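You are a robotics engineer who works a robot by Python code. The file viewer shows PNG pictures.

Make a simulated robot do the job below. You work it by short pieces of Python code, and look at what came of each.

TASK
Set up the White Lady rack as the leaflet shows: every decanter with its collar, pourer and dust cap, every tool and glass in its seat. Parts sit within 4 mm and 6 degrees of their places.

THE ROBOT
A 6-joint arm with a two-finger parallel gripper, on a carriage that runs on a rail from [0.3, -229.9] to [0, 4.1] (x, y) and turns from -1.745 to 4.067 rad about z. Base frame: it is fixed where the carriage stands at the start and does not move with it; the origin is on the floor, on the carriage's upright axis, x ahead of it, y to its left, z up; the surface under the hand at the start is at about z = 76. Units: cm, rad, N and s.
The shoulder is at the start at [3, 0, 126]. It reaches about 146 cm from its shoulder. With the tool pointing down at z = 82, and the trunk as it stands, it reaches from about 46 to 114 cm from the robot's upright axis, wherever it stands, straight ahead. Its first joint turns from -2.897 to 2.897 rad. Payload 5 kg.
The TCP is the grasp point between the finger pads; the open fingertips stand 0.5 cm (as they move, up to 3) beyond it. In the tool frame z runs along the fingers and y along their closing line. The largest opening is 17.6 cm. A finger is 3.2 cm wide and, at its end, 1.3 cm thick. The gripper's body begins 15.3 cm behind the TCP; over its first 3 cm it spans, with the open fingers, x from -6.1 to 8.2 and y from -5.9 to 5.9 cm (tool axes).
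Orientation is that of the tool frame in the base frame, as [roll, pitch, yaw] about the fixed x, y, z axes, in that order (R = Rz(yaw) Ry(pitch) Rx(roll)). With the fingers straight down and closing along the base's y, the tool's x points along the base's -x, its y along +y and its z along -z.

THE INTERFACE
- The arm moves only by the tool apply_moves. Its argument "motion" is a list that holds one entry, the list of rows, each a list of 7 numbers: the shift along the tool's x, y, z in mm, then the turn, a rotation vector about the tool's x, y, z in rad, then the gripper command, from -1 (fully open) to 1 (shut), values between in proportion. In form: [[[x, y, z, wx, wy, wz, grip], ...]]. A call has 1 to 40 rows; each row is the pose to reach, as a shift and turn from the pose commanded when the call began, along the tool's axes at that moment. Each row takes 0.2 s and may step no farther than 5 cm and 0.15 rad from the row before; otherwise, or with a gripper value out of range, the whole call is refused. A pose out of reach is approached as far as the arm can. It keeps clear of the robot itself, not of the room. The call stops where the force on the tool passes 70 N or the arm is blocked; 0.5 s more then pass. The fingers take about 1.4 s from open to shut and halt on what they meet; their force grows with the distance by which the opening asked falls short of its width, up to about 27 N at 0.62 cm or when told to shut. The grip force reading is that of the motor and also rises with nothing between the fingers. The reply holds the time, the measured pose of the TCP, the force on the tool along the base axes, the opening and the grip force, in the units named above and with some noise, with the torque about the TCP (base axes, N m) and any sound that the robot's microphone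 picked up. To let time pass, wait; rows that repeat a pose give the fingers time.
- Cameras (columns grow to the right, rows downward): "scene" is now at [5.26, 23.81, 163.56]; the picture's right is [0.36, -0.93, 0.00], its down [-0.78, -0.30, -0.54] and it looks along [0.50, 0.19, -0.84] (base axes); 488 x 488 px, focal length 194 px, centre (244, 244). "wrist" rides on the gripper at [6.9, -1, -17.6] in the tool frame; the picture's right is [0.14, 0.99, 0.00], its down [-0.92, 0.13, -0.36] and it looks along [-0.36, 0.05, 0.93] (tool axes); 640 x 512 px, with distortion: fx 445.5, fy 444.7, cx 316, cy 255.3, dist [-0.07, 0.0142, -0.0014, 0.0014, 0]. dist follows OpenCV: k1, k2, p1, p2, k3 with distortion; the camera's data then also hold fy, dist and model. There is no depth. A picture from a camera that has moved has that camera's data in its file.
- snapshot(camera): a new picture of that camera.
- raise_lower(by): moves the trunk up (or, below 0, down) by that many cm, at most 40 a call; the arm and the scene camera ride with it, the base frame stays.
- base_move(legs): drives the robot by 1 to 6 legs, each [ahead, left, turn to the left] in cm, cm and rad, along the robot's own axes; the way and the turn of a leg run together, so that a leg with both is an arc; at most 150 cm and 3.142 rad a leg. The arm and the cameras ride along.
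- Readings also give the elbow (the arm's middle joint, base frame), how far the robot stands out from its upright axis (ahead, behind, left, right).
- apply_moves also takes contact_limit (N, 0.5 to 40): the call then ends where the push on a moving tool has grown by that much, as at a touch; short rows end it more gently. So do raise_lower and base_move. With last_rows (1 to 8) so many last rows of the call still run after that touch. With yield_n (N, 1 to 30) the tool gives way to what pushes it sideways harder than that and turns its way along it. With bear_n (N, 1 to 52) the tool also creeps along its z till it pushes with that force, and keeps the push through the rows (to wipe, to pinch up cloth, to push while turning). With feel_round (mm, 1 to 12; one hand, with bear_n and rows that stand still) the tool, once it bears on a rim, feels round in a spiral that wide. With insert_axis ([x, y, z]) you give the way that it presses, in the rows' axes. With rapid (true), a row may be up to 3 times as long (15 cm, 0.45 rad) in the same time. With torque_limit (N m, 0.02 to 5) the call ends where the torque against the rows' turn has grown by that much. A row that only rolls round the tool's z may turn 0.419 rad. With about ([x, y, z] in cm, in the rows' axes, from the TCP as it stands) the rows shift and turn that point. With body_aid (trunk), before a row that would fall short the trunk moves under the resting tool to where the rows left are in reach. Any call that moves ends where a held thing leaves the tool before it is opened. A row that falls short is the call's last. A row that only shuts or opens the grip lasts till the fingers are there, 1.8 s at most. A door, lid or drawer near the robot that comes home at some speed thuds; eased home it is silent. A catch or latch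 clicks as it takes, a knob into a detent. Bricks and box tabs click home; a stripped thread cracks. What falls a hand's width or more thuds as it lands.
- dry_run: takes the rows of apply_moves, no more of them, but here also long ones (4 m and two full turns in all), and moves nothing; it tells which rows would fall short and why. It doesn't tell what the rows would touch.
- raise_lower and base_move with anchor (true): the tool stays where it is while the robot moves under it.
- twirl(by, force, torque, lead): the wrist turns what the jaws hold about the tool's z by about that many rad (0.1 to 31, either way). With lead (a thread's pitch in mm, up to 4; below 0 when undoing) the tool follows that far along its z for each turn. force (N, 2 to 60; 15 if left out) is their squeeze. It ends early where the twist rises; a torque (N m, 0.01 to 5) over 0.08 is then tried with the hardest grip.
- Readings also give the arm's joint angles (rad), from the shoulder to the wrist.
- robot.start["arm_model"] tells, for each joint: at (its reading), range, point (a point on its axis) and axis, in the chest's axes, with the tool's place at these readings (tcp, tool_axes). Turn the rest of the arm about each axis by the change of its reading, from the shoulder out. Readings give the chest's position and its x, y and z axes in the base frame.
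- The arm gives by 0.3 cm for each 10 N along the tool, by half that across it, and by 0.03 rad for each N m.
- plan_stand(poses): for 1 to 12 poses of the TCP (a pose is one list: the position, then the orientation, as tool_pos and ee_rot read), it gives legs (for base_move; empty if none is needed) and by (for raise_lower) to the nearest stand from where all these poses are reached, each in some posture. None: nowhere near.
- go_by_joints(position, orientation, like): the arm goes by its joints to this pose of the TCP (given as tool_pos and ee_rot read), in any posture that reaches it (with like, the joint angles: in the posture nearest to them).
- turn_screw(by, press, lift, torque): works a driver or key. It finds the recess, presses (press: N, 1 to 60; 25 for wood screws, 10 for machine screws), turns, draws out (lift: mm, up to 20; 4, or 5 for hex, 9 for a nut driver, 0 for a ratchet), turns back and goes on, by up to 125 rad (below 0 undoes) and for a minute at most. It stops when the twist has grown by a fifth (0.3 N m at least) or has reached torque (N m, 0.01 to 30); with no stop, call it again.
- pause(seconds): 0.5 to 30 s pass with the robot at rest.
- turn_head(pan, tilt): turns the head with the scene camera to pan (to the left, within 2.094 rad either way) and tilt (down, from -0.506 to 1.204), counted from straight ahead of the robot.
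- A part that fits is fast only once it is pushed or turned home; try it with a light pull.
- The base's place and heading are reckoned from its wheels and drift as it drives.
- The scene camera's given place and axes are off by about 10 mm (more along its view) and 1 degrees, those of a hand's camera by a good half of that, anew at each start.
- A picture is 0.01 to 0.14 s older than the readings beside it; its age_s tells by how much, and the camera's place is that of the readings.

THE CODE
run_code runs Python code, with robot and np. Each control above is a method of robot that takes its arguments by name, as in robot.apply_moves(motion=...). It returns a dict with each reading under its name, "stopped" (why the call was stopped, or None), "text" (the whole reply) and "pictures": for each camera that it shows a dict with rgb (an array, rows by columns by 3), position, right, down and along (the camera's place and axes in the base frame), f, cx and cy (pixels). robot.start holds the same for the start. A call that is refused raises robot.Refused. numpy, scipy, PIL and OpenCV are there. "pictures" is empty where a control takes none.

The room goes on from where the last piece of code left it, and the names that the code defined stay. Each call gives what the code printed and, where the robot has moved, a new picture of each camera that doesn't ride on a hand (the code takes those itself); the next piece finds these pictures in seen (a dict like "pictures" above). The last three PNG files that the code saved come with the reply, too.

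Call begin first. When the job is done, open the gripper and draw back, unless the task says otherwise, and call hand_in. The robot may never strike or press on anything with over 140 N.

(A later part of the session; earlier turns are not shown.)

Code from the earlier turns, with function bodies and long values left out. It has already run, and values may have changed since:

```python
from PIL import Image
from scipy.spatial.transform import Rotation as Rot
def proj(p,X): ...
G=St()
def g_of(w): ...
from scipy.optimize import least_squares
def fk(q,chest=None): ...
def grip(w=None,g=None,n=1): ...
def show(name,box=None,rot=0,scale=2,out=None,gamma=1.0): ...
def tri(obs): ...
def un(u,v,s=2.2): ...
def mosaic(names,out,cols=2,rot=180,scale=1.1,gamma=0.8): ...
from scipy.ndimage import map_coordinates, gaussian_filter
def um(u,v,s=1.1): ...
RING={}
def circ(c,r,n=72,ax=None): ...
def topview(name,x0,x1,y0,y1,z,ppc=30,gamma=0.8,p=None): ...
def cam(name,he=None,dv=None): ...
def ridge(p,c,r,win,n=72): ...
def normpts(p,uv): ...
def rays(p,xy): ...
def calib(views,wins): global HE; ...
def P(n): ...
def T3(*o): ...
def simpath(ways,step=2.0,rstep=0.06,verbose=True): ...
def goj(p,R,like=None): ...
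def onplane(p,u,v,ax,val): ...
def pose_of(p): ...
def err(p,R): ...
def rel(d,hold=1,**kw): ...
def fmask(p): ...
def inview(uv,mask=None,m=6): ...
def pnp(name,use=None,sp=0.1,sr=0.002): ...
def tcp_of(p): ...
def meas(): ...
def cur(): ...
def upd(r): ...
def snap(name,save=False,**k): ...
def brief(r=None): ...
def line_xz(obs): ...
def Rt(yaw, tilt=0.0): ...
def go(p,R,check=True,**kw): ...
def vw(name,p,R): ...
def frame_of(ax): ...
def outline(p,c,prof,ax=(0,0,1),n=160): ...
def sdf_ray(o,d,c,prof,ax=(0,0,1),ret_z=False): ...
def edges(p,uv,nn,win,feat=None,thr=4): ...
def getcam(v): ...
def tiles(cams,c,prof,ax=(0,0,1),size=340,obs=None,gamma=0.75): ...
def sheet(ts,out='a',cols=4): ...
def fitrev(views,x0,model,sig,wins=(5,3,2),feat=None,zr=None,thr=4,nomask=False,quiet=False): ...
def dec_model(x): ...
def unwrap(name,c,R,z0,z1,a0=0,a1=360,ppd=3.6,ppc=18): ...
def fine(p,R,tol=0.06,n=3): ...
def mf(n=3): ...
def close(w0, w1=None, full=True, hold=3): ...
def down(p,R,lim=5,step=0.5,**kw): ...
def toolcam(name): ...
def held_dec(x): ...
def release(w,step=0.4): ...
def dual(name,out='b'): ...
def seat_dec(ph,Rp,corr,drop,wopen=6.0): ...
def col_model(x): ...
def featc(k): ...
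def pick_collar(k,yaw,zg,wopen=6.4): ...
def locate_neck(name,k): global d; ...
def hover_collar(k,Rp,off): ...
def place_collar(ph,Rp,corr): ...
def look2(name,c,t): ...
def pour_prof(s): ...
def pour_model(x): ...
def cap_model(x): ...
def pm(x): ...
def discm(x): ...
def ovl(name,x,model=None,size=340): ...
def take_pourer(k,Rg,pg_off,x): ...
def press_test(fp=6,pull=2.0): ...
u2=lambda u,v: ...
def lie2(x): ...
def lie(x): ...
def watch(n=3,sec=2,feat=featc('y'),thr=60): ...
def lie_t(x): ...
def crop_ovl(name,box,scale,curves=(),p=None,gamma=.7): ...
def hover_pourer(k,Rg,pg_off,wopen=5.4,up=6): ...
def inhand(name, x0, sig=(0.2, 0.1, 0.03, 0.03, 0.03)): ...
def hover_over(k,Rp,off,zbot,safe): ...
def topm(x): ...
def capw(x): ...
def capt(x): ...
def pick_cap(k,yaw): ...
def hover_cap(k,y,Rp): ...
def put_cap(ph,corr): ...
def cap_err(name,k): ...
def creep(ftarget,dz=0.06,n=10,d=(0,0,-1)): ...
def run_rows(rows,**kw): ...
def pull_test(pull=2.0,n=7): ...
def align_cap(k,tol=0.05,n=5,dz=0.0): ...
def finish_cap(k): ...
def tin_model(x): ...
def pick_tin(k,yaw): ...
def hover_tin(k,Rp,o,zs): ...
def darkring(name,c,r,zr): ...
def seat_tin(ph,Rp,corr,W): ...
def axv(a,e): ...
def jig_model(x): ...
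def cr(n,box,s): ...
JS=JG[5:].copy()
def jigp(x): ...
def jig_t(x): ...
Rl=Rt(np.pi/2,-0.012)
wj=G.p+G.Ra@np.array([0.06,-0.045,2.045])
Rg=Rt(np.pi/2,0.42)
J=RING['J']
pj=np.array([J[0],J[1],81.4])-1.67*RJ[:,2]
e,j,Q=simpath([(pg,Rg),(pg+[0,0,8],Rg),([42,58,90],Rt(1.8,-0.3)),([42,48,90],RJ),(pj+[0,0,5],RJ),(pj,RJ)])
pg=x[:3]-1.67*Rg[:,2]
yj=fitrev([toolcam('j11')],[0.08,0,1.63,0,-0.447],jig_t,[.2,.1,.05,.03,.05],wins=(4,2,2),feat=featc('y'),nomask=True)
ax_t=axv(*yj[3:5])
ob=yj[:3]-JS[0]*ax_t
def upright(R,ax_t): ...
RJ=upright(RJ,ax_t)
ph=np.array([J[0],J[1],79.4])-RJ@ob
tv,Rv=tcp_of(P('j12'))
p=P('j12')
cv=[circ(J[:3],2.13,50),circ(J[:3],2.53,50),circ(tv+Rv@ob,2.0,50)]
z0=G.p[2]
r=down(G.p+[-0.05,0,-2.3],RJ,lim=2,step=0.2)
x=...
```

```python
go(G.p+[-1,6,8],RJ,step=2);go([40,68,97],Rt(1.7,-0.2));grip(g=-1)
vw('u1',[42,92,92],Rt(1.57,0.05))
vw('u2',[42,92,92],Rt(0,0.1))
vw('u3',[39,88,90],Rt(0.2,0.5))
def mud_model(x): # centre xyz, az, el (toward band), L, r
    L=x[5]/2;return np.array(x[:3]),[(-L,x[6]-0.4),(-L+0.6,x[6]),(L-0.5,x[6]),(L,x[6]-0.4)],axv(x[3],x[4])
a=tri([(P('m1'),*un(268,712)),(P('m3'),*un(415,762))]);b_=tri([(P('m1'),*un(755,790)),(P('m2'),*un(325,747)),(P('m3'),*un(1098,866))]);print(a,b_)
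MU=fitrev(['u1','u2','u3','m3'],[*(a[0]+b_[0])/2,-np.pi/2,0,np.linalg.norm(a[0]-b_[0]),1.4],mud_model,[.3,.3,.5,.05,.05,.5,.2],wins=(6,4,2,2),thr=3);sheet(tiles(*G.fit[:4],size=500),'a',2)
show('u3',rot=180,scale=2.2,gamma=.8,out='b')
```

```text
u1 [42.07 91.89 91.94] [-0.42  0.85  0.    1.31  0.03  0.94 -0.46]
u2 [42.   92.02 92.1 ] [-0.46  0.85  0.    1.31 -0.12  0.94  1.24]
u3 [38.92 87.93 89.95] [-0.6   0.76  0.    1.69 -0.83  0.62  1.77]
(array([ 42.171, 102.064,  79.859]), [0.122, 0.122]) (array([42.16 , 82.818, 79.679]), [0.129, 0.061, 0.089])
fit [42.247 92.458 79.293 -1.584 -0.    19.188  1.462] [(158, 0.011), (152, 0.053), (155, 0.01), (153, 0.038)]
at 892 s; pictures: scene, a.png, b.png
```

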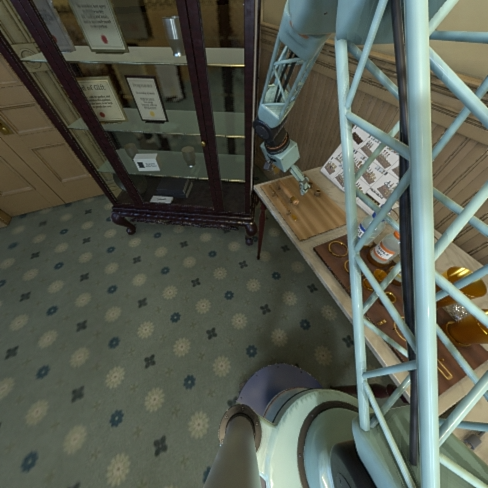

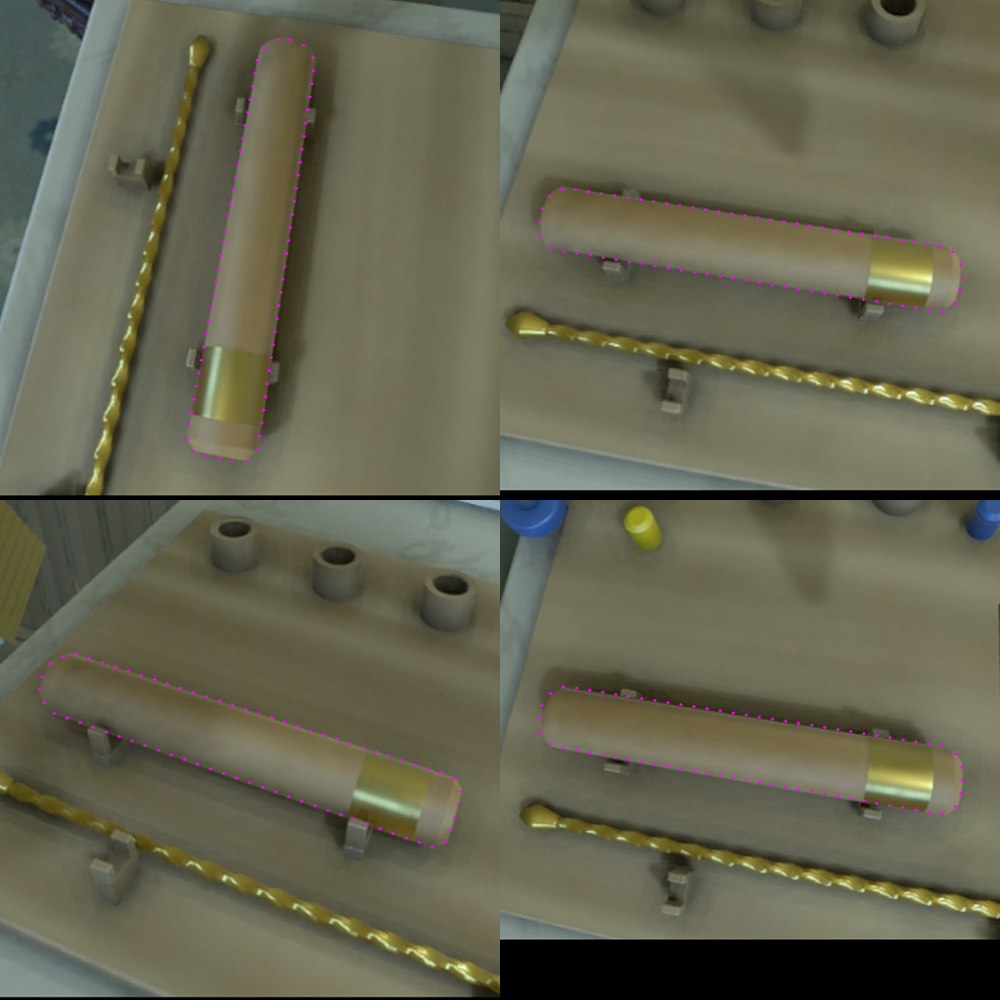

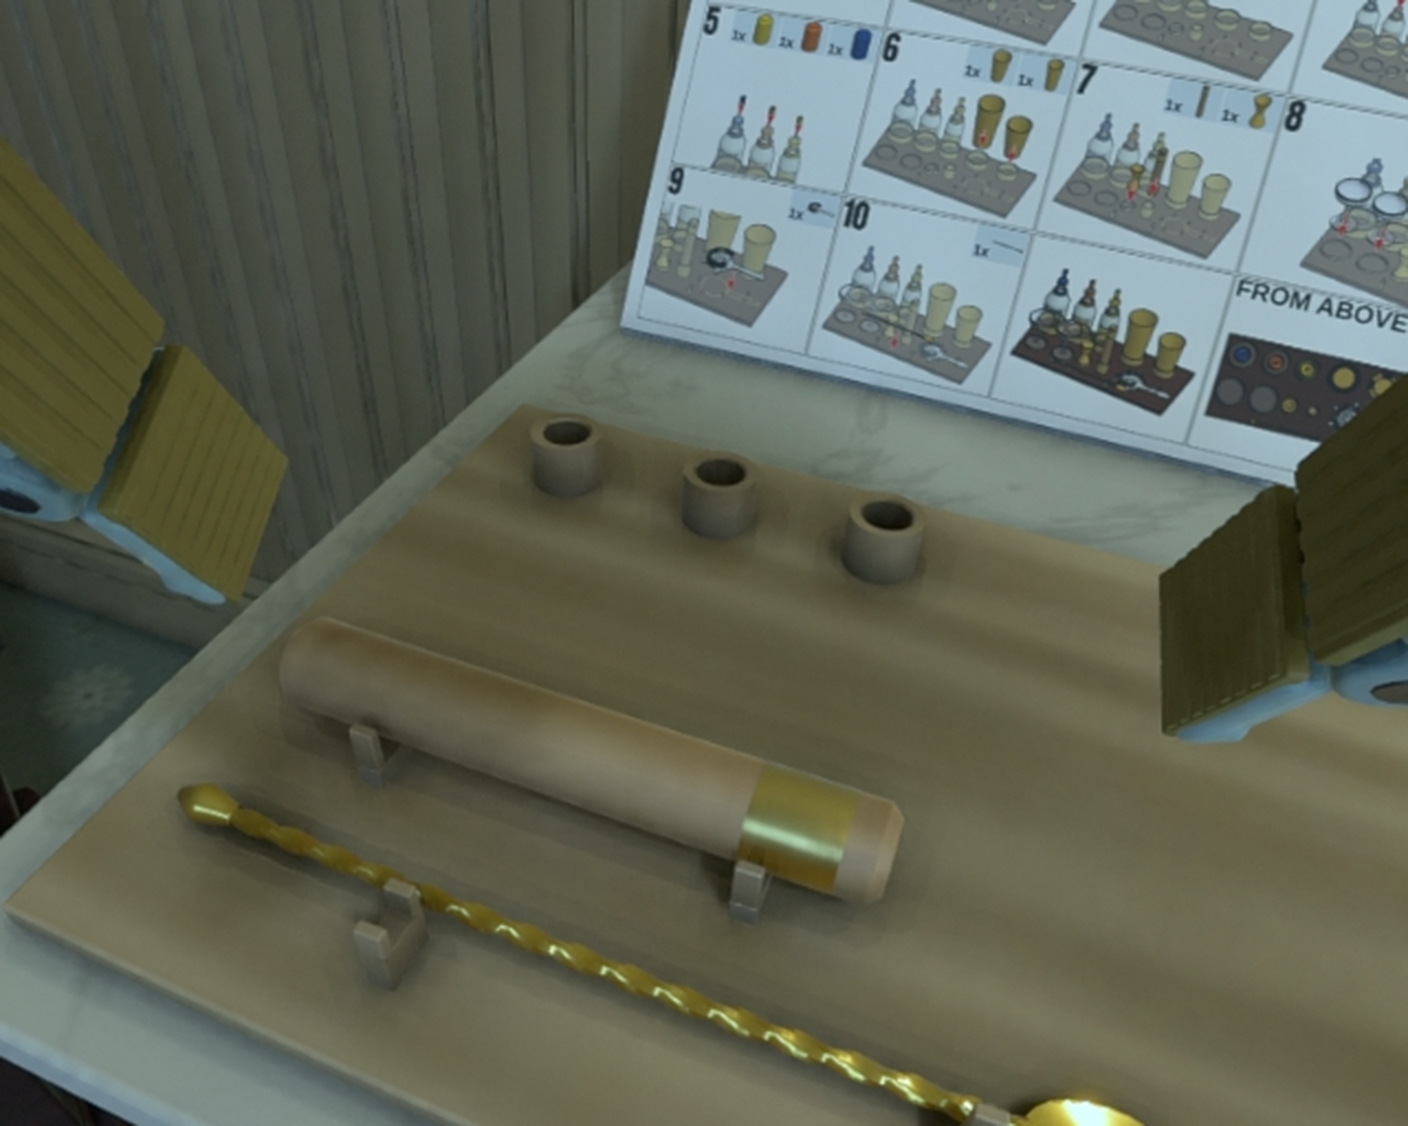

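```python
MU[6]=1.41
am=axv(MU[3],0);gp=MU[:3]+1.7*am;Rg=Rt(MU[3]+np.pi,0.55);pg=gp-1.72*Rg[:,2];M=RING['M']
RM=Rt(2.0,-(np.pi/2-0.55));pmm=np.array([M[0],M[1],88.9])-1.72*RM[:,2]
e,j,Q=simpath([([42,86,94],Rt(0.8,0.25)),(pg-7*Rg[:,2],Rg),(pg,Rg),(pg+[0,0,8],Rg),([42,76,96],Rt(1.7,0)),([41,60,101],RM),(pmm+[0,0,12],RM),(pmm,RM)]);print(Q.min(0),Q.max(0))
go([42,86,94],Rt(0.8,0.25));grip(w=4.5);go(pg-8*Rg[:,2],Rg,rstep=0.07);go(pg-4*Rg[:,2],Rg,step=1.5);fine(pg-4*Rg[:,2],Rg);snap('u4');brief()
x=fitrev(['u4'],MU,mud_model,[.2,.2,.03,.02,.003,.05,.03],wins=(4,2,2),thr=3);dual('u4')
```

```text
err 0.00 maxjump 0.26 min|q6| 0.21 end [-0.332  0.734  0.     2.278 -0.902  1.098 -0.119]
[-0.6    0.532  0.     1.561 -0.902  0.212 -1.992] [-0.302  0.835  0.     2.278  1.536  1.6    1.772]
t 899.6 p [42.21 87.75 84.13] F [-0.5, -1.1, 0.4] T [0.02, 0.0, 0.01] w 4.46 gf 0.0 q [-0.31, 0.78, 0.0, 1.86, 1.49, 0.27, -1.96] 
fit [42.201 92.521 79.301 -1.584 -0.001 19.195  1.449] [(157, 0.01)]
at 900 s; pictures: scene, b.png
```

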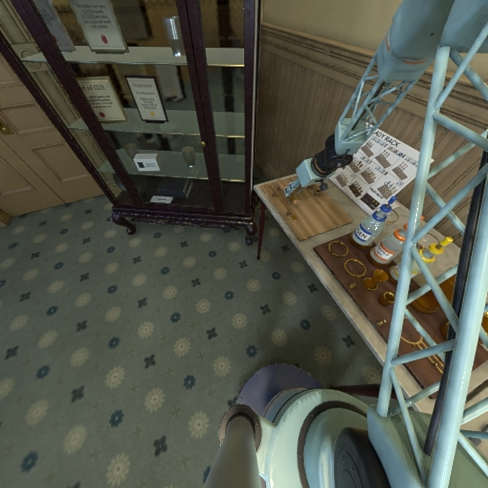

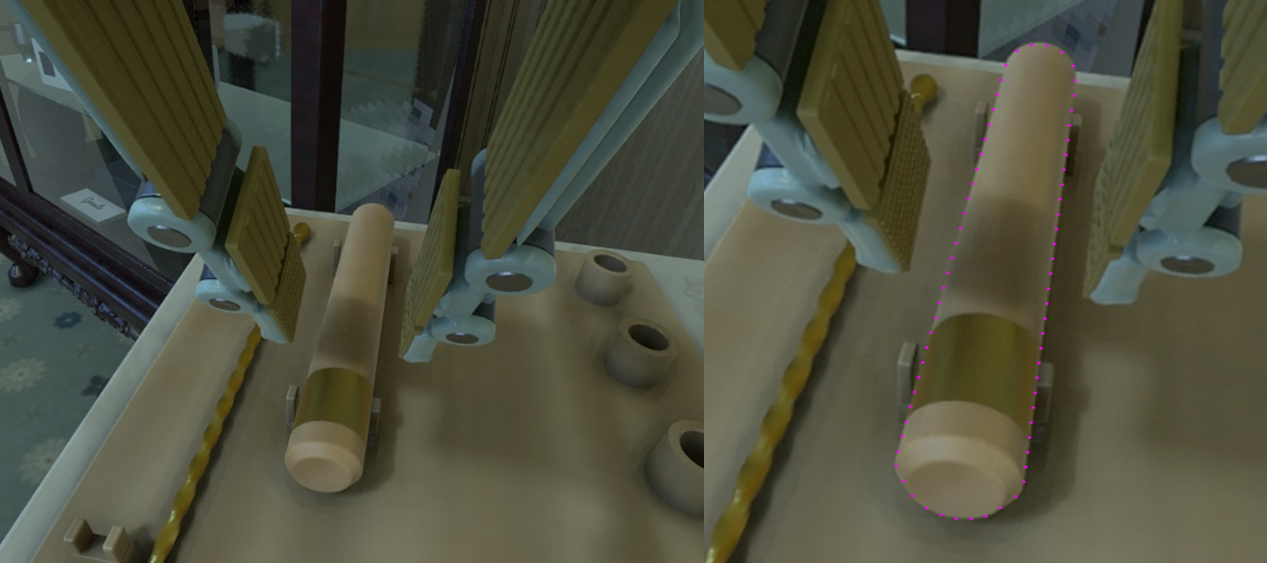

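```python
gp=x[:3]+1.7*am;pg=gp-1.72*Rg[:,2]
r=down(pg,Rg,lim=2.5,step=0.3);brief()
if r['stopped']: rel([0,0,0.12])
assert np.linalg.norm(G.p-pg)<0.4
run_rows([[0,0,0,0,0,0,g_of(w)] for w in[4.0,3.5,3.05,3.05,2.35,2.35,2.35,2.35,2.35]]);brief()
c_t=G.Ra.T@(x[:3]-G.p);a_t=G.Ra.T@am;print(c_t,a_t)
def mud_t(z): return mud_model(np.r_[z[:5],19.19,1.44])
z0=[*c_t,np.arctan2(a_t[1],a_t[0]),np.arcsin(a_t[2])]
snap('u5');ym0=fitrev([toolcam('u5')],z0,mud_t,[.1,.1,.05,.02,.02],wins=(4,2,2),thr=3,nomask=True)
go(G.p+[0,0,3.5],Rg,step=0.4,hold=3);brief();snap('u6')
ym=fitrev([toolcam('u6')],z0,mud_t,[.1,.1,.05,.02,.02],wins=(4,2,2),thr=3,nomask=True);dual('u6')
```

```text
t 902.9 p [42.11 89.9  80.79] F [0.4, -0.2, -0.4] T [0.03, -0.02, 0.02] w 4.46 gf 0.1 q [-0.32, 0.83, 0.0, 1.81, 1.55, 0.26, -2.01] 
t 905.9 p [42.11 89.9  80.79] F [-0.1, 0.2, 0.1] T [-0.02, -0.01, -0.01] w 2.86 gf 15.2 q [-0.32, 0.83, 0.0, 1.81, 1.55, 0.26, -2.01] 
   > mean force: [0.07, 0.05, -0.13]
[-1.457 -0.055  2.645] [ 0.852 -0.001 -0.524]
fit [-1.415  0.002  2.631 -0.001 -0.547] [(151, 0.008)]
t 908.4 p [42.19 89.86 84.3 ] F [-0.1, 0.2, -1.1] T [-0.04, 0.0, 0.0] w 2.86 gf 15.3 q [-0.32, 0.79, 0.0, 1.81, 1.38, 0.27, -1.83] 
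   > mean force: [-0.01, -0.31, -0.97]
fit [-1.417  0.003  2.643 -0.    -0.545] [(150, 0.008)]
at 908 s; pictures: scene, b.png
```

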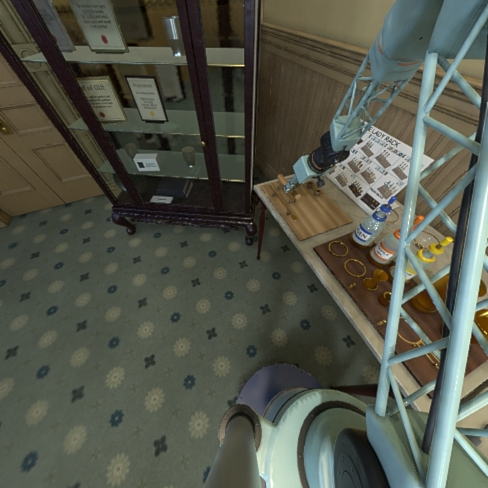

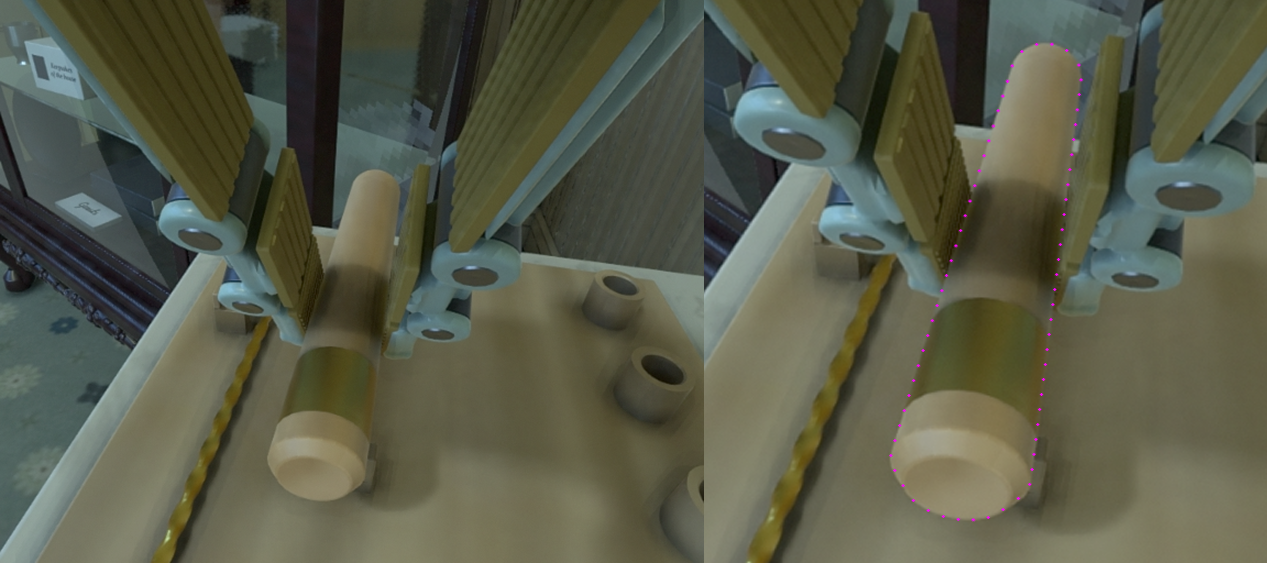

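```python
go(G.p+[0,-3,6],Rg,step=1.2);go([43,78,97],Rt(1.7,0.0),step=1.5,rstep=0.05)
go([41,62,101],RM,step=1.5,rstep=0.06);snap('u7')
ym=fitrev([toolcam('u7')],ym,mud_t,[.1,.1,.05,.02,.02],wins=(4,2,2),thr=3,nomask=True)
ax_t=axv(*ym[3:5]);ob=ym[:3]-19.19/2*ax_t;RM=upright(RM,ax_t)
ph=np.array([M[0],M[1],82.3])-RM@ob
go([ph[0]-2,ph[1]+2,101.5],RM,step=2);go([ph[0],ph[1],101],RM);go(ph,RM,step=1);fine(ph,RM);snap('u8');brief()
print(pnp('u8',use=['G2','M','ST','G1']));tv,Rv=tcp_of(P('u8'));print('base',tv+Rv@ob,'axis',Rv@ax_t,'seat',M)
p=P('u8');cv=[circ(M[:3],1.54,40),circ(M[:3],1.94,40),circ(tv+Rv@ob+[0,0,0.6],1.43,40)]
uv=proj(p,M[:3])[0];bx=(uv[0]-50,uv[1]-60,uv[0]+50,uv[1]+40)
Image.fromarray(np.hstack([(255*(p['rgb']/255.)**.7).astype(np.uint8)[:500],crop_ovl('u8',bx,5.005,cv)[::-1,::-1][:500]])).save('a.png')
```

```text
fit [-1.42   0.006  2.632 -0.001 -0.544] [(142, 0.009)]
t 924.5 p [43.21 29.49 94.47] F [-0.5, 0.2, -0.9] T [0.05, 0.01, 0.04] w 2.86 gf 16.4 q [-0.33, 0.66, 0.0, 2.28, -0.88, 1.15, -0.19] 
[ 0.012 -0.009 -0.018  0.    -0.     0.   ]
base [43.823 28.092 82.277] axis [0.002 0.001 1.   ] seat [43.828 28.122 81.65   1.738]
at 925 s; pictures: scene, a.png
```

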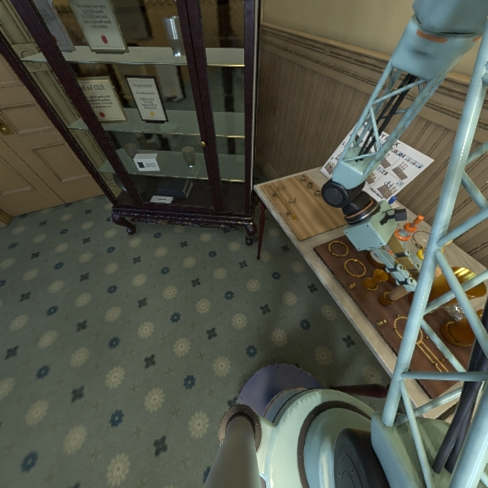

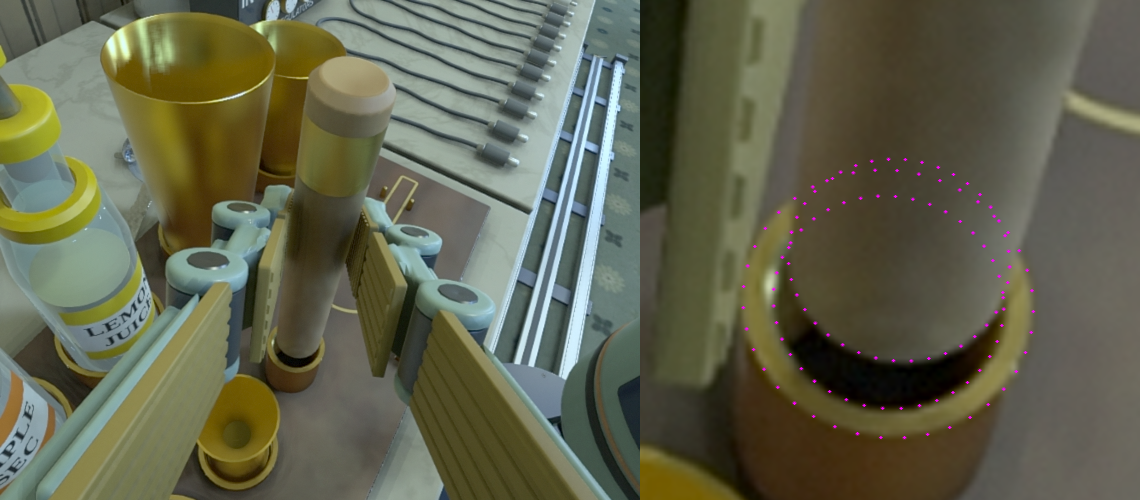

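```python
z0=G.p[2];r=down(G.p+[0,0.03,-5.1],RM,lim=3,step=0.3);brief();print('went',z0-G.p[2],'expected 4.6');print(mf())
if z0-G.p[2]>4.3:
    creep(0.0,dz=0.05,n=6);release(4.8)
    go(G.p-RM[:,2]*7,RM,step=1);snap('u9')
    pnp('u9',use=['G2','G1','ST'])
    x=fitrev(['u9'],[M[0],M[1],77.65,0,0],lambda x:(np.array(x[:3]),[(4.5,1.44),(18.7,1.44),(19.19,1.04)],(x[3],x[4],1)),[.1,.1,.2,.03,.03],wins=(4,2,2),zr=(5,20));print(x[:2]-M[:2])
    show('u9',rot=0,scale=1.6,gamma=.8,out='a')
```

```text
t 928.8 p [43.16 29.59 89.79] F [-0.1, -0.2, 0.4] T [-0.08, -0.01, -0.04] w 2.86 gf 15.8 q [-0.33, 0.74, 0.0, 2.27, -0.9, 1.1, -0.12] STOP stopped in row 18: the force on the tool changed by as much as was asked; the commanded pose now lies on the row's line, as far along as the tool got
   > stopped in row 18: the force on the tool changed by as much as was asked; the commanded pose now lies on the row's line, as far along as the tool got
went 4.682741337521847 expected 4.6
[ 0.03 -0.77  0.44]
  z 89.74 [-0.05 -0.34  0.14]
fit [43.748 28.091 77.615  0.001  0.006] [(138, 0.014)]
[-0.079 -0.031]
at 935 s; pictures: scene, a.png
```

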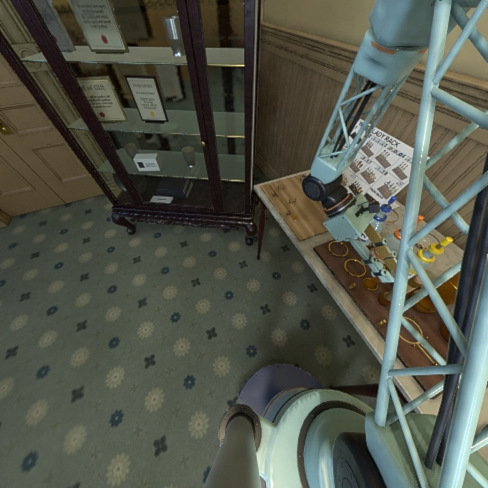

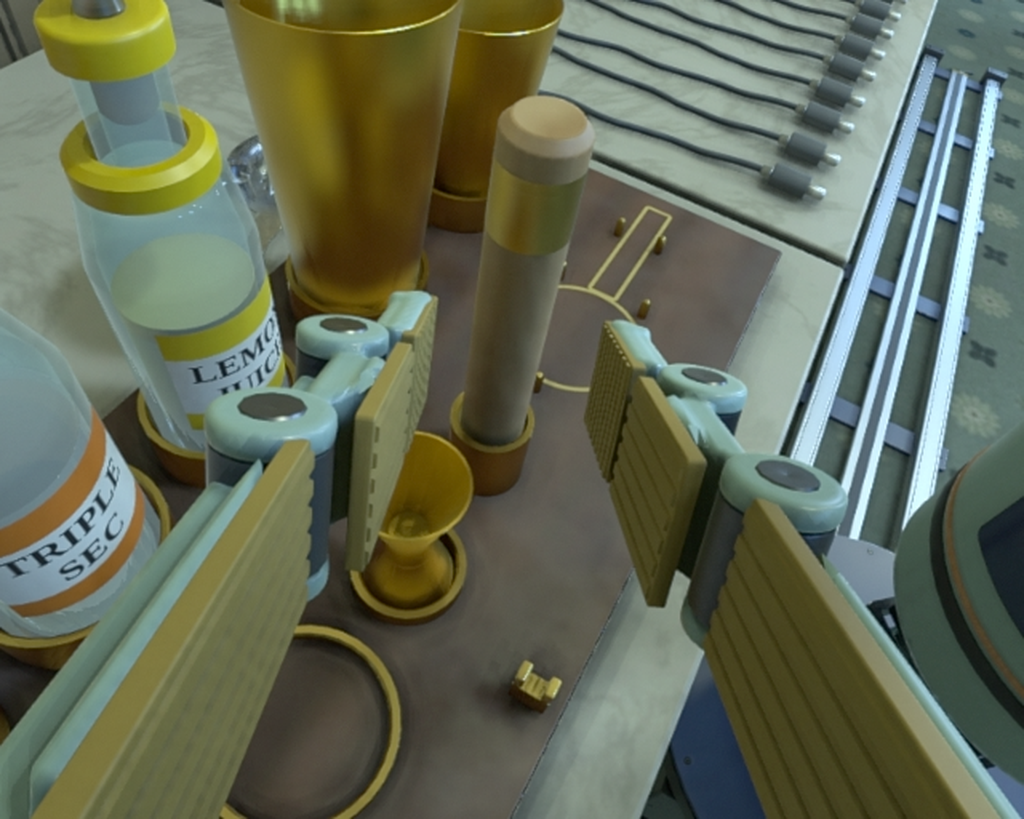

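```python
go(G.p+[-2,8,8],RM,step=2);go([40,55,110],Rt(2.0,-0.1));go([68,50,112],Rt(2.6,0));grip(w=11.5)
Rg=Rt(np.pi)
vw('v2',[69.2,39,99],Rg);vw('v3',[68,47,101],Rt(np.pi,0.2));vw('v4',[66.5,55,99],Rg)
def ridge_y(p,c,r,win,n=72):
    g=featc('y')(p['rgb'].astype(float));X=circ(c,r,n);uv=proj(p,X)
    t=np.roll(uv,-1,0)-np.roll(uv,1,0);nn=np.stack([t[:,1],-t[:,0]],1);nn/=np.linalg.norm(nn,axis=1)[:,None]
    ok=inview(uv,fmask(p));s=np.arange(-win,win+.01,0.25);out=[]
    for i in np.where(ok)[0]:
        pr=gaussian_filter(map_coordinates(g,(uv[i]+s[:,None]*nn[i])[:,::-1].T,order=1,mode='nearest'),3);j=pr.argmax()
        if pr[j]-pr.min()>10 and 0<j<len(s)-1: out.append(uv[i]+nn[i]*s[j])
    return np.array(out).reshape(-1,2)
def fitcirc(views,x0,sig,wins=(10,5,4)):
    x=np.array(x0,float);x0=x.copy()
    for win in wins:
        obs=[]
        for v in views:
            p=getcam(v);e=ridge_y(p,x[:3],x[3],win)
            if len(e)>10: obs.append((p,rays(p,normpts(p,e))))
        def f(x):
            res=[(x-x0)/sig]
            for p,d in obs:
                Q=p['position']+d*((x[2]-p['position'][2])/d[:,2])[:,None];e=(np.linalg.norm(Q[:,:2]-x[:2],axis=1)-x[3])/0.05;res.append(0.5*np.sign(e)*np.sqrt(np.log1p(e*e)))
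            return np.concatenate(res)
        x=least_squares(f,x).x
    print('circle',x,[len(o[1]) for o in obs]);return x
GL={1:fitcirc(['v4','v3','c17','c5','c12','d1'],[66.5,55,87.3,4.4],[.3,.3,.3,.3]),2:fitcirc(['v2','v3','c17','c18','v1','d1'],[69.2,39,87.3,4.4],[.3,.3,.3,.3])}
gp_=lambda g:[(0,3.4),(0.25,3.4),(0.6,0.4),(6.9,0.4),(7.6,2.4),(9,3.9),(g[2]-76.05+0.1,g[3]+0.05)]
sheet(tiles(['v4','c17','y4'],[*GL[1][:2],76.05],gp_(GL[1]),size=450)+tiles(['v2','c17','n1'],[*GL[2][:2],76.05],gp_(GL[2]),size=450),'a',3)
```

```text
v2 [69.2  39.02 98.92] [ 0.25  0.55  0.    1.78  0.    0.81 -2.69]
v3 [ 68.02  46.96 100.99] [ 0.19  0.64  0.    1.56  0.11  1.12 -2.68]
v4 [66.52 54.93 99.16] [ 0.06  0.62  0.    1.62 -0.    0.9  -2.48]
circle [66.398 55.021 87.529  4.309] [72, 60, 72, 50, 72, 55]
circle [69.32  38.953 87.517  4.309] [72, 72, 72, 56, 72, 58]
at 946 s; pictures: scene, a.png
```

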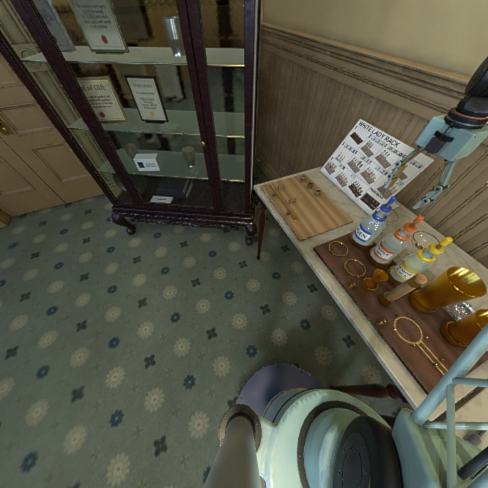

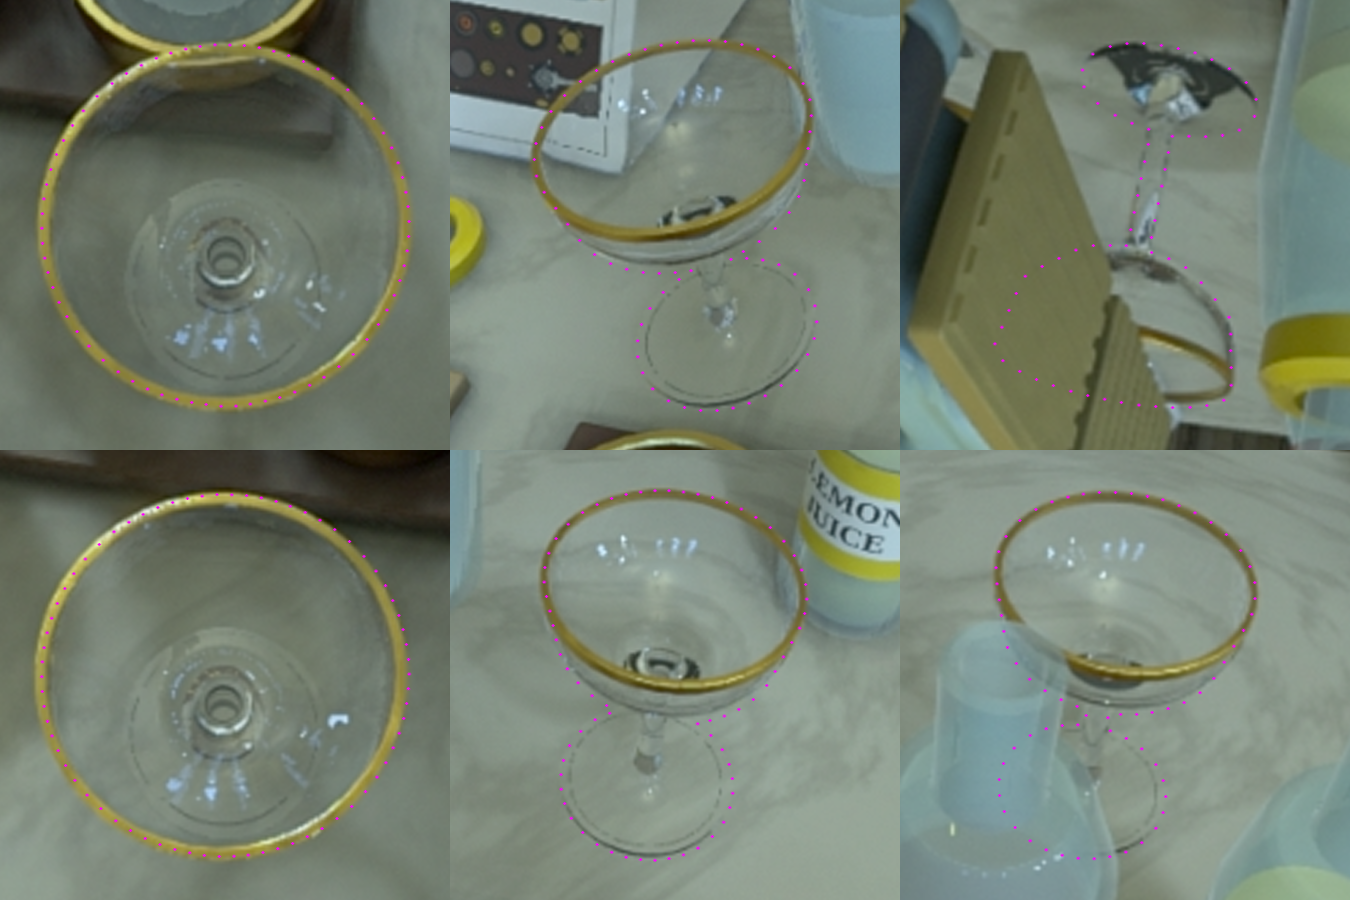

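```python
def pick_glass(i):
    g=GL[i];Rg=Rt(np.pi);W=8.84
    go([*g[:2],G.p[2]],Rg);grip(w=10.8);go([*g[:2],92],Rg,step=2);fine([*g[:2],92],Rg);snap('q1')
    x=fitcirc(['q1'],g,[.3,.3,.01,.01],wins=(8,5));assert np.linalg.norm(x[:2]-g[:2])<0.35
    pg=np.array([*x[:2],87.5]);r=down(pg,Rg,lim=2.5,step=0.5);assert not r['stopped']
    run_rows([[0,0,0,0,0,0,g_of(W+w)] for w in[1.5,1.1,0.7,0.3,0.3,-0.3,-0.3,-0.3,-0.3,-0.3]]);brief()
    assert G.last['grip_force']>5
    o=G.Ra.T@(np.array([*x[:2],76.05])-G.p)
    go(pg+[0,0,1.0],Rg,step=0.3,hold=3);brief();snap('q3')
    y=fitcirc(['q3'],[*x[:2],88.52,x[3]],[.3,.3,.3,.005],wins=(8,5));print('rim in hand',G.Ra.T@(y[:3]-G.p),'foot',o)
    G.fit=([P('q3')],G.p+G.Ra@o,gp_(g),(0,0,1));dual('q3');return Rg,o
Rg,o=pick_glass(1)
```

```text
circle [66.455 54.952 87.528  4.302] [72]
t 954.5 p [66.46 54.99 87.47] F [-0.1, 0.1, 0.2] T [0.04, -0.02, -0.02] w 8.71 gf 4.8 q [0.06, 0.73, 0.0, 1.7, 0.0, 0.71, -2.49] 
   > mean force: [0.07, -0.04, -0.05]
Traceback (most recent call last):
  File "code101", line 13, in <module>
    Rg,o=pick_glass(1)
         ~~~~~~~~~~^^^
  File "code101", line 8, in pick_glass
    assert G.last['grip_force']>5
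           ^^^^^^^^^^^^^^^^^^^^^^
AssertionError
at 955 s; pictures: scene
```

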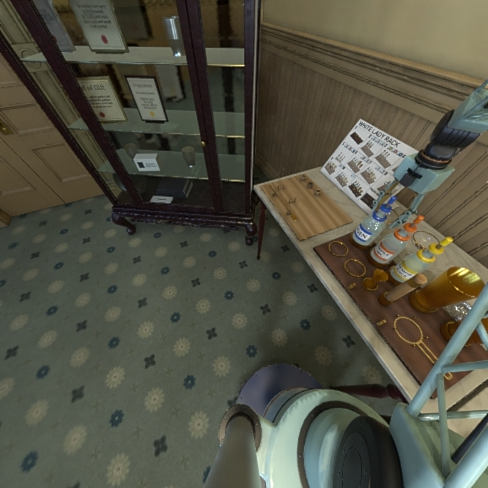

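```python
def lift_glass(i):
    g=GL[i];x=fitcirc(['q1'],g,[.3,.3,.01,.01],wins=(8,5));Rg=Rt(np.pi)
    assert G.last['grip_force']>8
    o=G.Ra.T@(np.array([*x[:2],76.05])-G.p)
    go(G.p+[0,0,1.0],Rg,step=0.3,hold=3);brief();snap('q3')
    y=fitcirc(['q3'],[*x[:2],88.52,x[3]],[.3,.3,.3,.005],wins=(8,5));rt=G.Ra.T@(y[:3]-G.p);print('rim in hand',rt,'foot',o)
    o[:2]=rt[:2]
    G.fit=([P('q3')],G.p+G.Ra@o,gp_(g),(0,0,1));dual('q3');return Rg,o
grip(w=8.23,n=4);brief()
Rg,o=lift_glass(1)
```

```text
t 955.7 p [66.46 54.99 87.47] F [0.3, 0.0, -0.6] T [0.02, -0.01, 0.0] w 8.64 gf 14.3 q [0.06, 0.73, 0.0, 1.7, 0.0, 0.71, -2.49] 
   > mean force: [0.0, -0.11, 0.22]
circle [66.455 54.952 87.528  4.302] [72]
t 957.2 p [66.45 54.97 88.47] F [-0.3, 0.6, -0.8] T [0.0, 0.01, -0.01] w 8.64 gf 14.3 q [0.06, 0.72, 0.0, 1.69, 0.0, 0.73, -2.49] 
   > mean force: [-0.04, -0.32, -0.96]
circle [66.398 54.957 88.461  4.302] [49]
rim in hand [-0.055  0.013  0.005] foot [ 0.001  0.045 11.416]
at 957 s; pictures: scene, b.png
```

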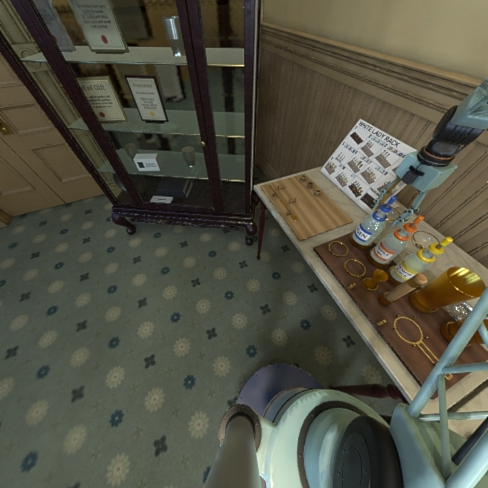

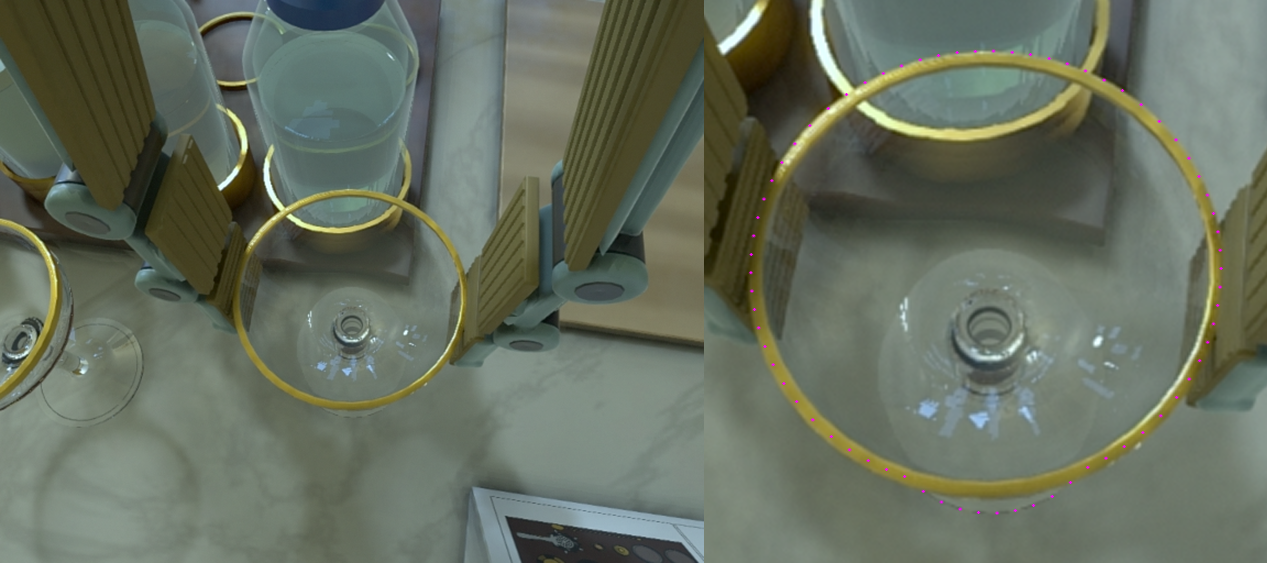

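```python
def hover_glass(k,o,via):
    Rp=Rt(-np.pi/4);go([*G.p[:2],92.5],Rt(np.pi),step=1)
    for v in via: go([*v,92.5],Rt(np.pi),step=1.5)
    go([46,69,92.5],Rt(2.0),step=1.5,rstep=0.08);go([43,68,92.5],Rt(0.6),rstep=0.08);go([42.5,66,92.5],Rp,rstep=0.08)
    s=RING[k][:2];ph=np.array([*s,78.9])-Rp@o
    go([42.5,s[1]+1.2,92.5],Rp,step=1.5);go(ph,Rp,step=0.7);fine(ph,Rp);snap('k3');brief()
    print(pnp('k3',use=['G1','G2','J','S1','S2','S3']));tv,Rv=tcp_of(P('k3'));f=tv+Rv@o;print('foot',f,'seat',s)
    y=fitcirc(['k3'],[f[0],f[1],f[2]+11.47,4.302],[.3,.3,.3,.005],wins=(8,5));print('rim in hand',Rv.T@(y[:3]-tv))
    uv=proj(P('k3'),f)[0];bx=(uv[0]-75,uv[1]-75,uv[0]+75,uv[1]+75)
    sheet([crop_ovl('k3',bx,4.001)[:600,:600],crop_ovl('k3',bx,4.001,[circ(f,3.3,40)])[:600,:600]],'a',2)
    return Rp,ph,s-f[:2]
Rp,ph,corr=hover_glass('G2',o,[(65.5,66),(58,69)]);print(corr)
```

```text
t 979.3 p [43.77 42.75 90.32] F [0.0, 0.7, -1.4] T [-0.03, -0.03, 0.05] w 8.64 gf 14.9 q [-0.02, 0.45, 0.0, 2.27, -0.0, 0.42, 1.51] 
[-0.003  0.028  0.248  0.001 -0.    -0.008]
foot [43.813 42.747 79.145] seat [43.82  42.725]
circle [43.764 42.738 90.613  4.302] [49]
rim in hand [-0.031 -0.003 -0.052]
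[ 0.007 -0.022]
at 979 s; pictures: scene, a.png
```

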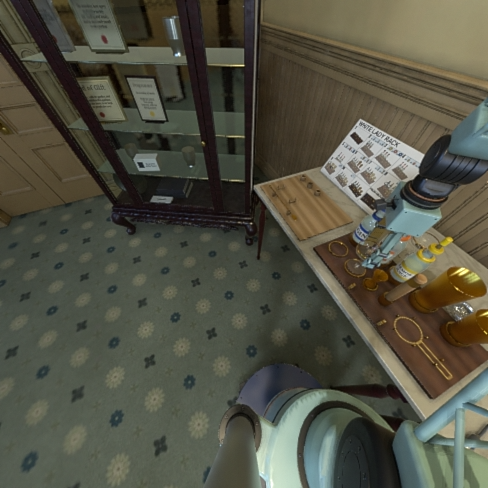

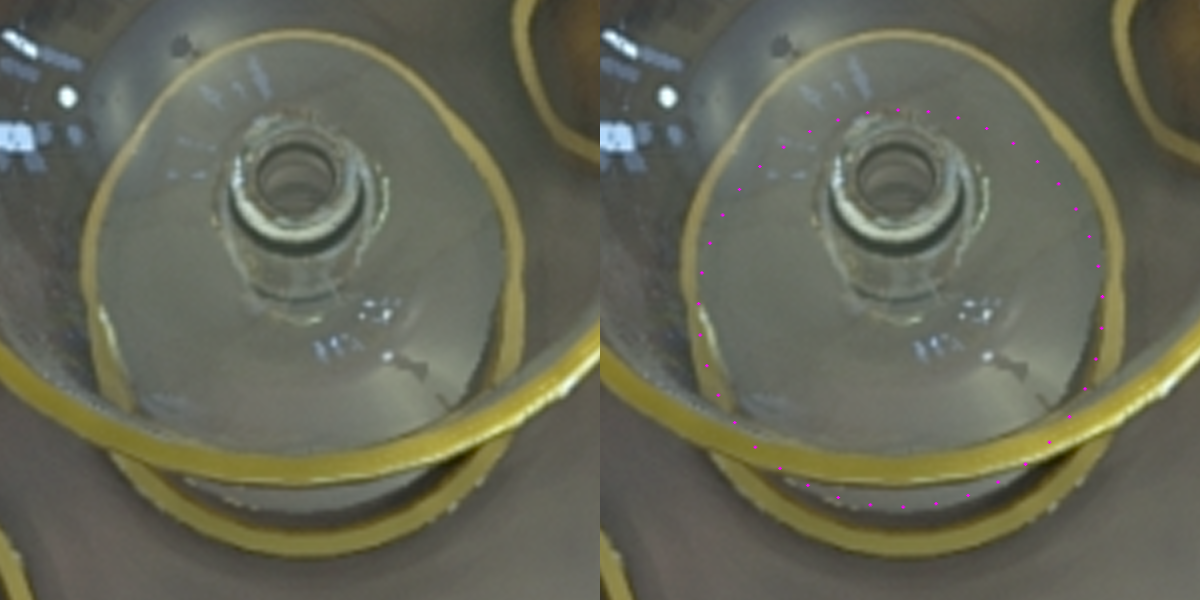

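```python
def seat_glass(ph,Rp,corr):
    t=ph+[*corr,0];r=down(t-[0,0,1.7],Rp,lim=2,step=0.15);brief();print('went',t[2]-G.p[2])
    if t[2]-G.p[2]<1.05: print('EARLY');return False
    creep(-0.2,dz=0.05,n=8);release(10.0);go(G.p+[0,0,6],Rp,step=0.8);snap('k5');show('k5',rot=180,scale=1.5,gamma=.8,out='b');return True
if seat_glass(ph,Rp,corr):
    x=fitcirc(['k5'],[*RING['G2'][:2],89.1,4.302],[.3,.3,.3,.005],wins=(8,5));print(x[:2]-RING['G2'][:2])
```

```text
t 982.0 p [43.75 42.74 89.09] F [0.0, -0.3, 0.1] T [0.01, 0.0, -0.01] w 8.64 gf 14.7 q [-0.02, 0.47, 0.0, 2.28, -0.0, 0.39, 1.51] STOP stopped in row 11: the force on the tool changed by as much as was asked; the commanded pose now lies on the row's line, as far along as the tool got
   > stopped in row 11: the force on the tool changed by as much as was asked; the commanded pose now lies on the row's line, as far along as the tool got
went 1.2264087468881826
  z 89.04 [ 0.1  -0.03 -0.08]
circle [43.798 42.825 89.177  4.302] [72]
[-0.022  0.1  ]
at 987 s; pictures: scene, b.png
```

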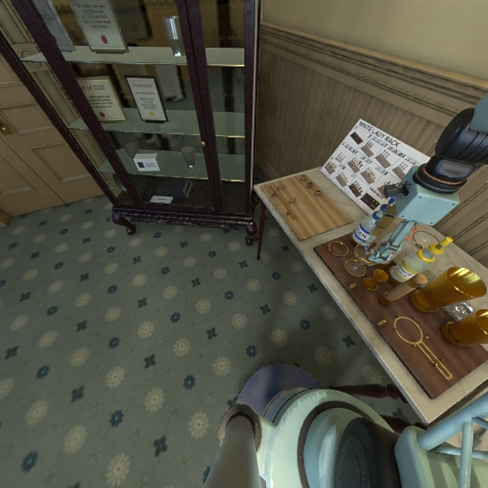

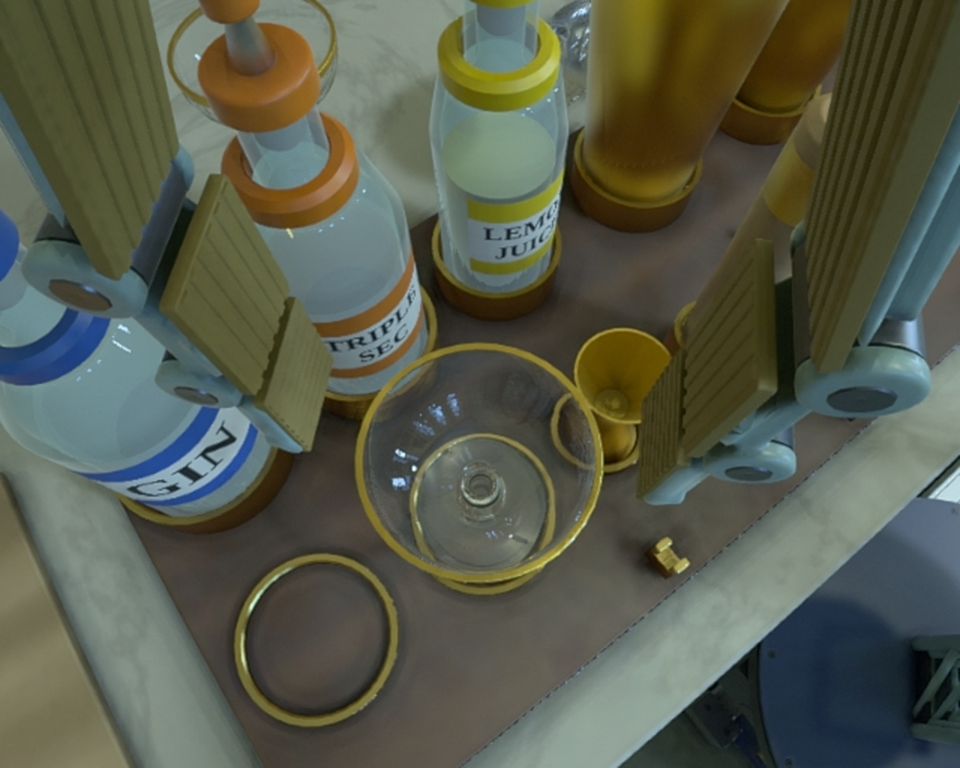

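```python
go([43,44,111],Rp,step=2);go([56,44,112],Rt(1.2));go([69.3,39,110],Rt(np.pi));go([69.3,39,100],Rt(np.pi))
def pick_glass(i):
    g=GL[i];Rg=Rt(np.pi)
    grip(w=10.6);go([*g[:2],92],Rg,step=2);fine([*g[:2],92],Rg);snap('q1')
    x=fitcirc(['q1'],g,[.3,.3,.01,.01],wins=(8,5));assert np.linalg.norm(x[:2]-g[:2])<0.35
    pg=np.array([*x[:2],87.5]);r=down(pg,Rg,lim=2.5,step=0.5);assert not r['stopped']
    run_rows([[0,0,0,0,0,0,g_of(w)] for w in[10.2,9.8,9.4,9.0,8.6,8.6,8.23,8.23,8.23,8.23]]);brief()
    return lift_glass(i)
Rg,o=pick_glass(2)
Rp,ph,corr=hover_glass('G1',o,[(68.5,55),(65.5,66),(58,69)]);print(corr)
```

```text
circle [69.411 38.857 87.516  4.302] [72]
t 1005.0 p [69.4  38.89 87.51] F [0.7, 0.4, 0.4] T [-0.01, 0.0, -0.04] w 8.52 gf 10.4 q [0.25, 0.67, 0.0, 1.85, 0.0, 0.63, -2.69] 
   > mean force: [0.16, 0.17, 0.11]
circle [69.411 38.857 87.516  4.302] [72]
t 1006.5 p [69.36 38.89 88.55] F [-0.4, 0.1, -1.5] T [-0.01, 0.01, 0.01] w 8.52 gf 10.1 q [0.25, 0.66, 0.0, 1.84, 0.0, 0.64, -2.69] 
   > mean force: [0.1, -0.05, -1.09]
circle [69.251 38.883 88.461  4.302] [49]
rim in hand [-0.107  0.005  0.092] foot [ 0.03   0.038 11.461]
t 1029.7 p [43.74 52.82 90.36] F [0.6, -0.1, -1.2] T [0.03, 0.0, 0.01] w 8.52 gf 9.7 q [-0.14, 0.51, 0.0, 2.12, 0.0, 0.51, 1.63] 
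[-0.081 -0.076  0.108 -0.002  0.001 -0.001]
foot [43.702 52.62  79.009] seat [43.816 52.726]
circle [43.687 52.645 90.421  4.302] [49]
rim in hand [-0.079 -0.008  0.049]
[0.115 0.106]
at 1030 s; pictures: scene, b.png, a.png
```

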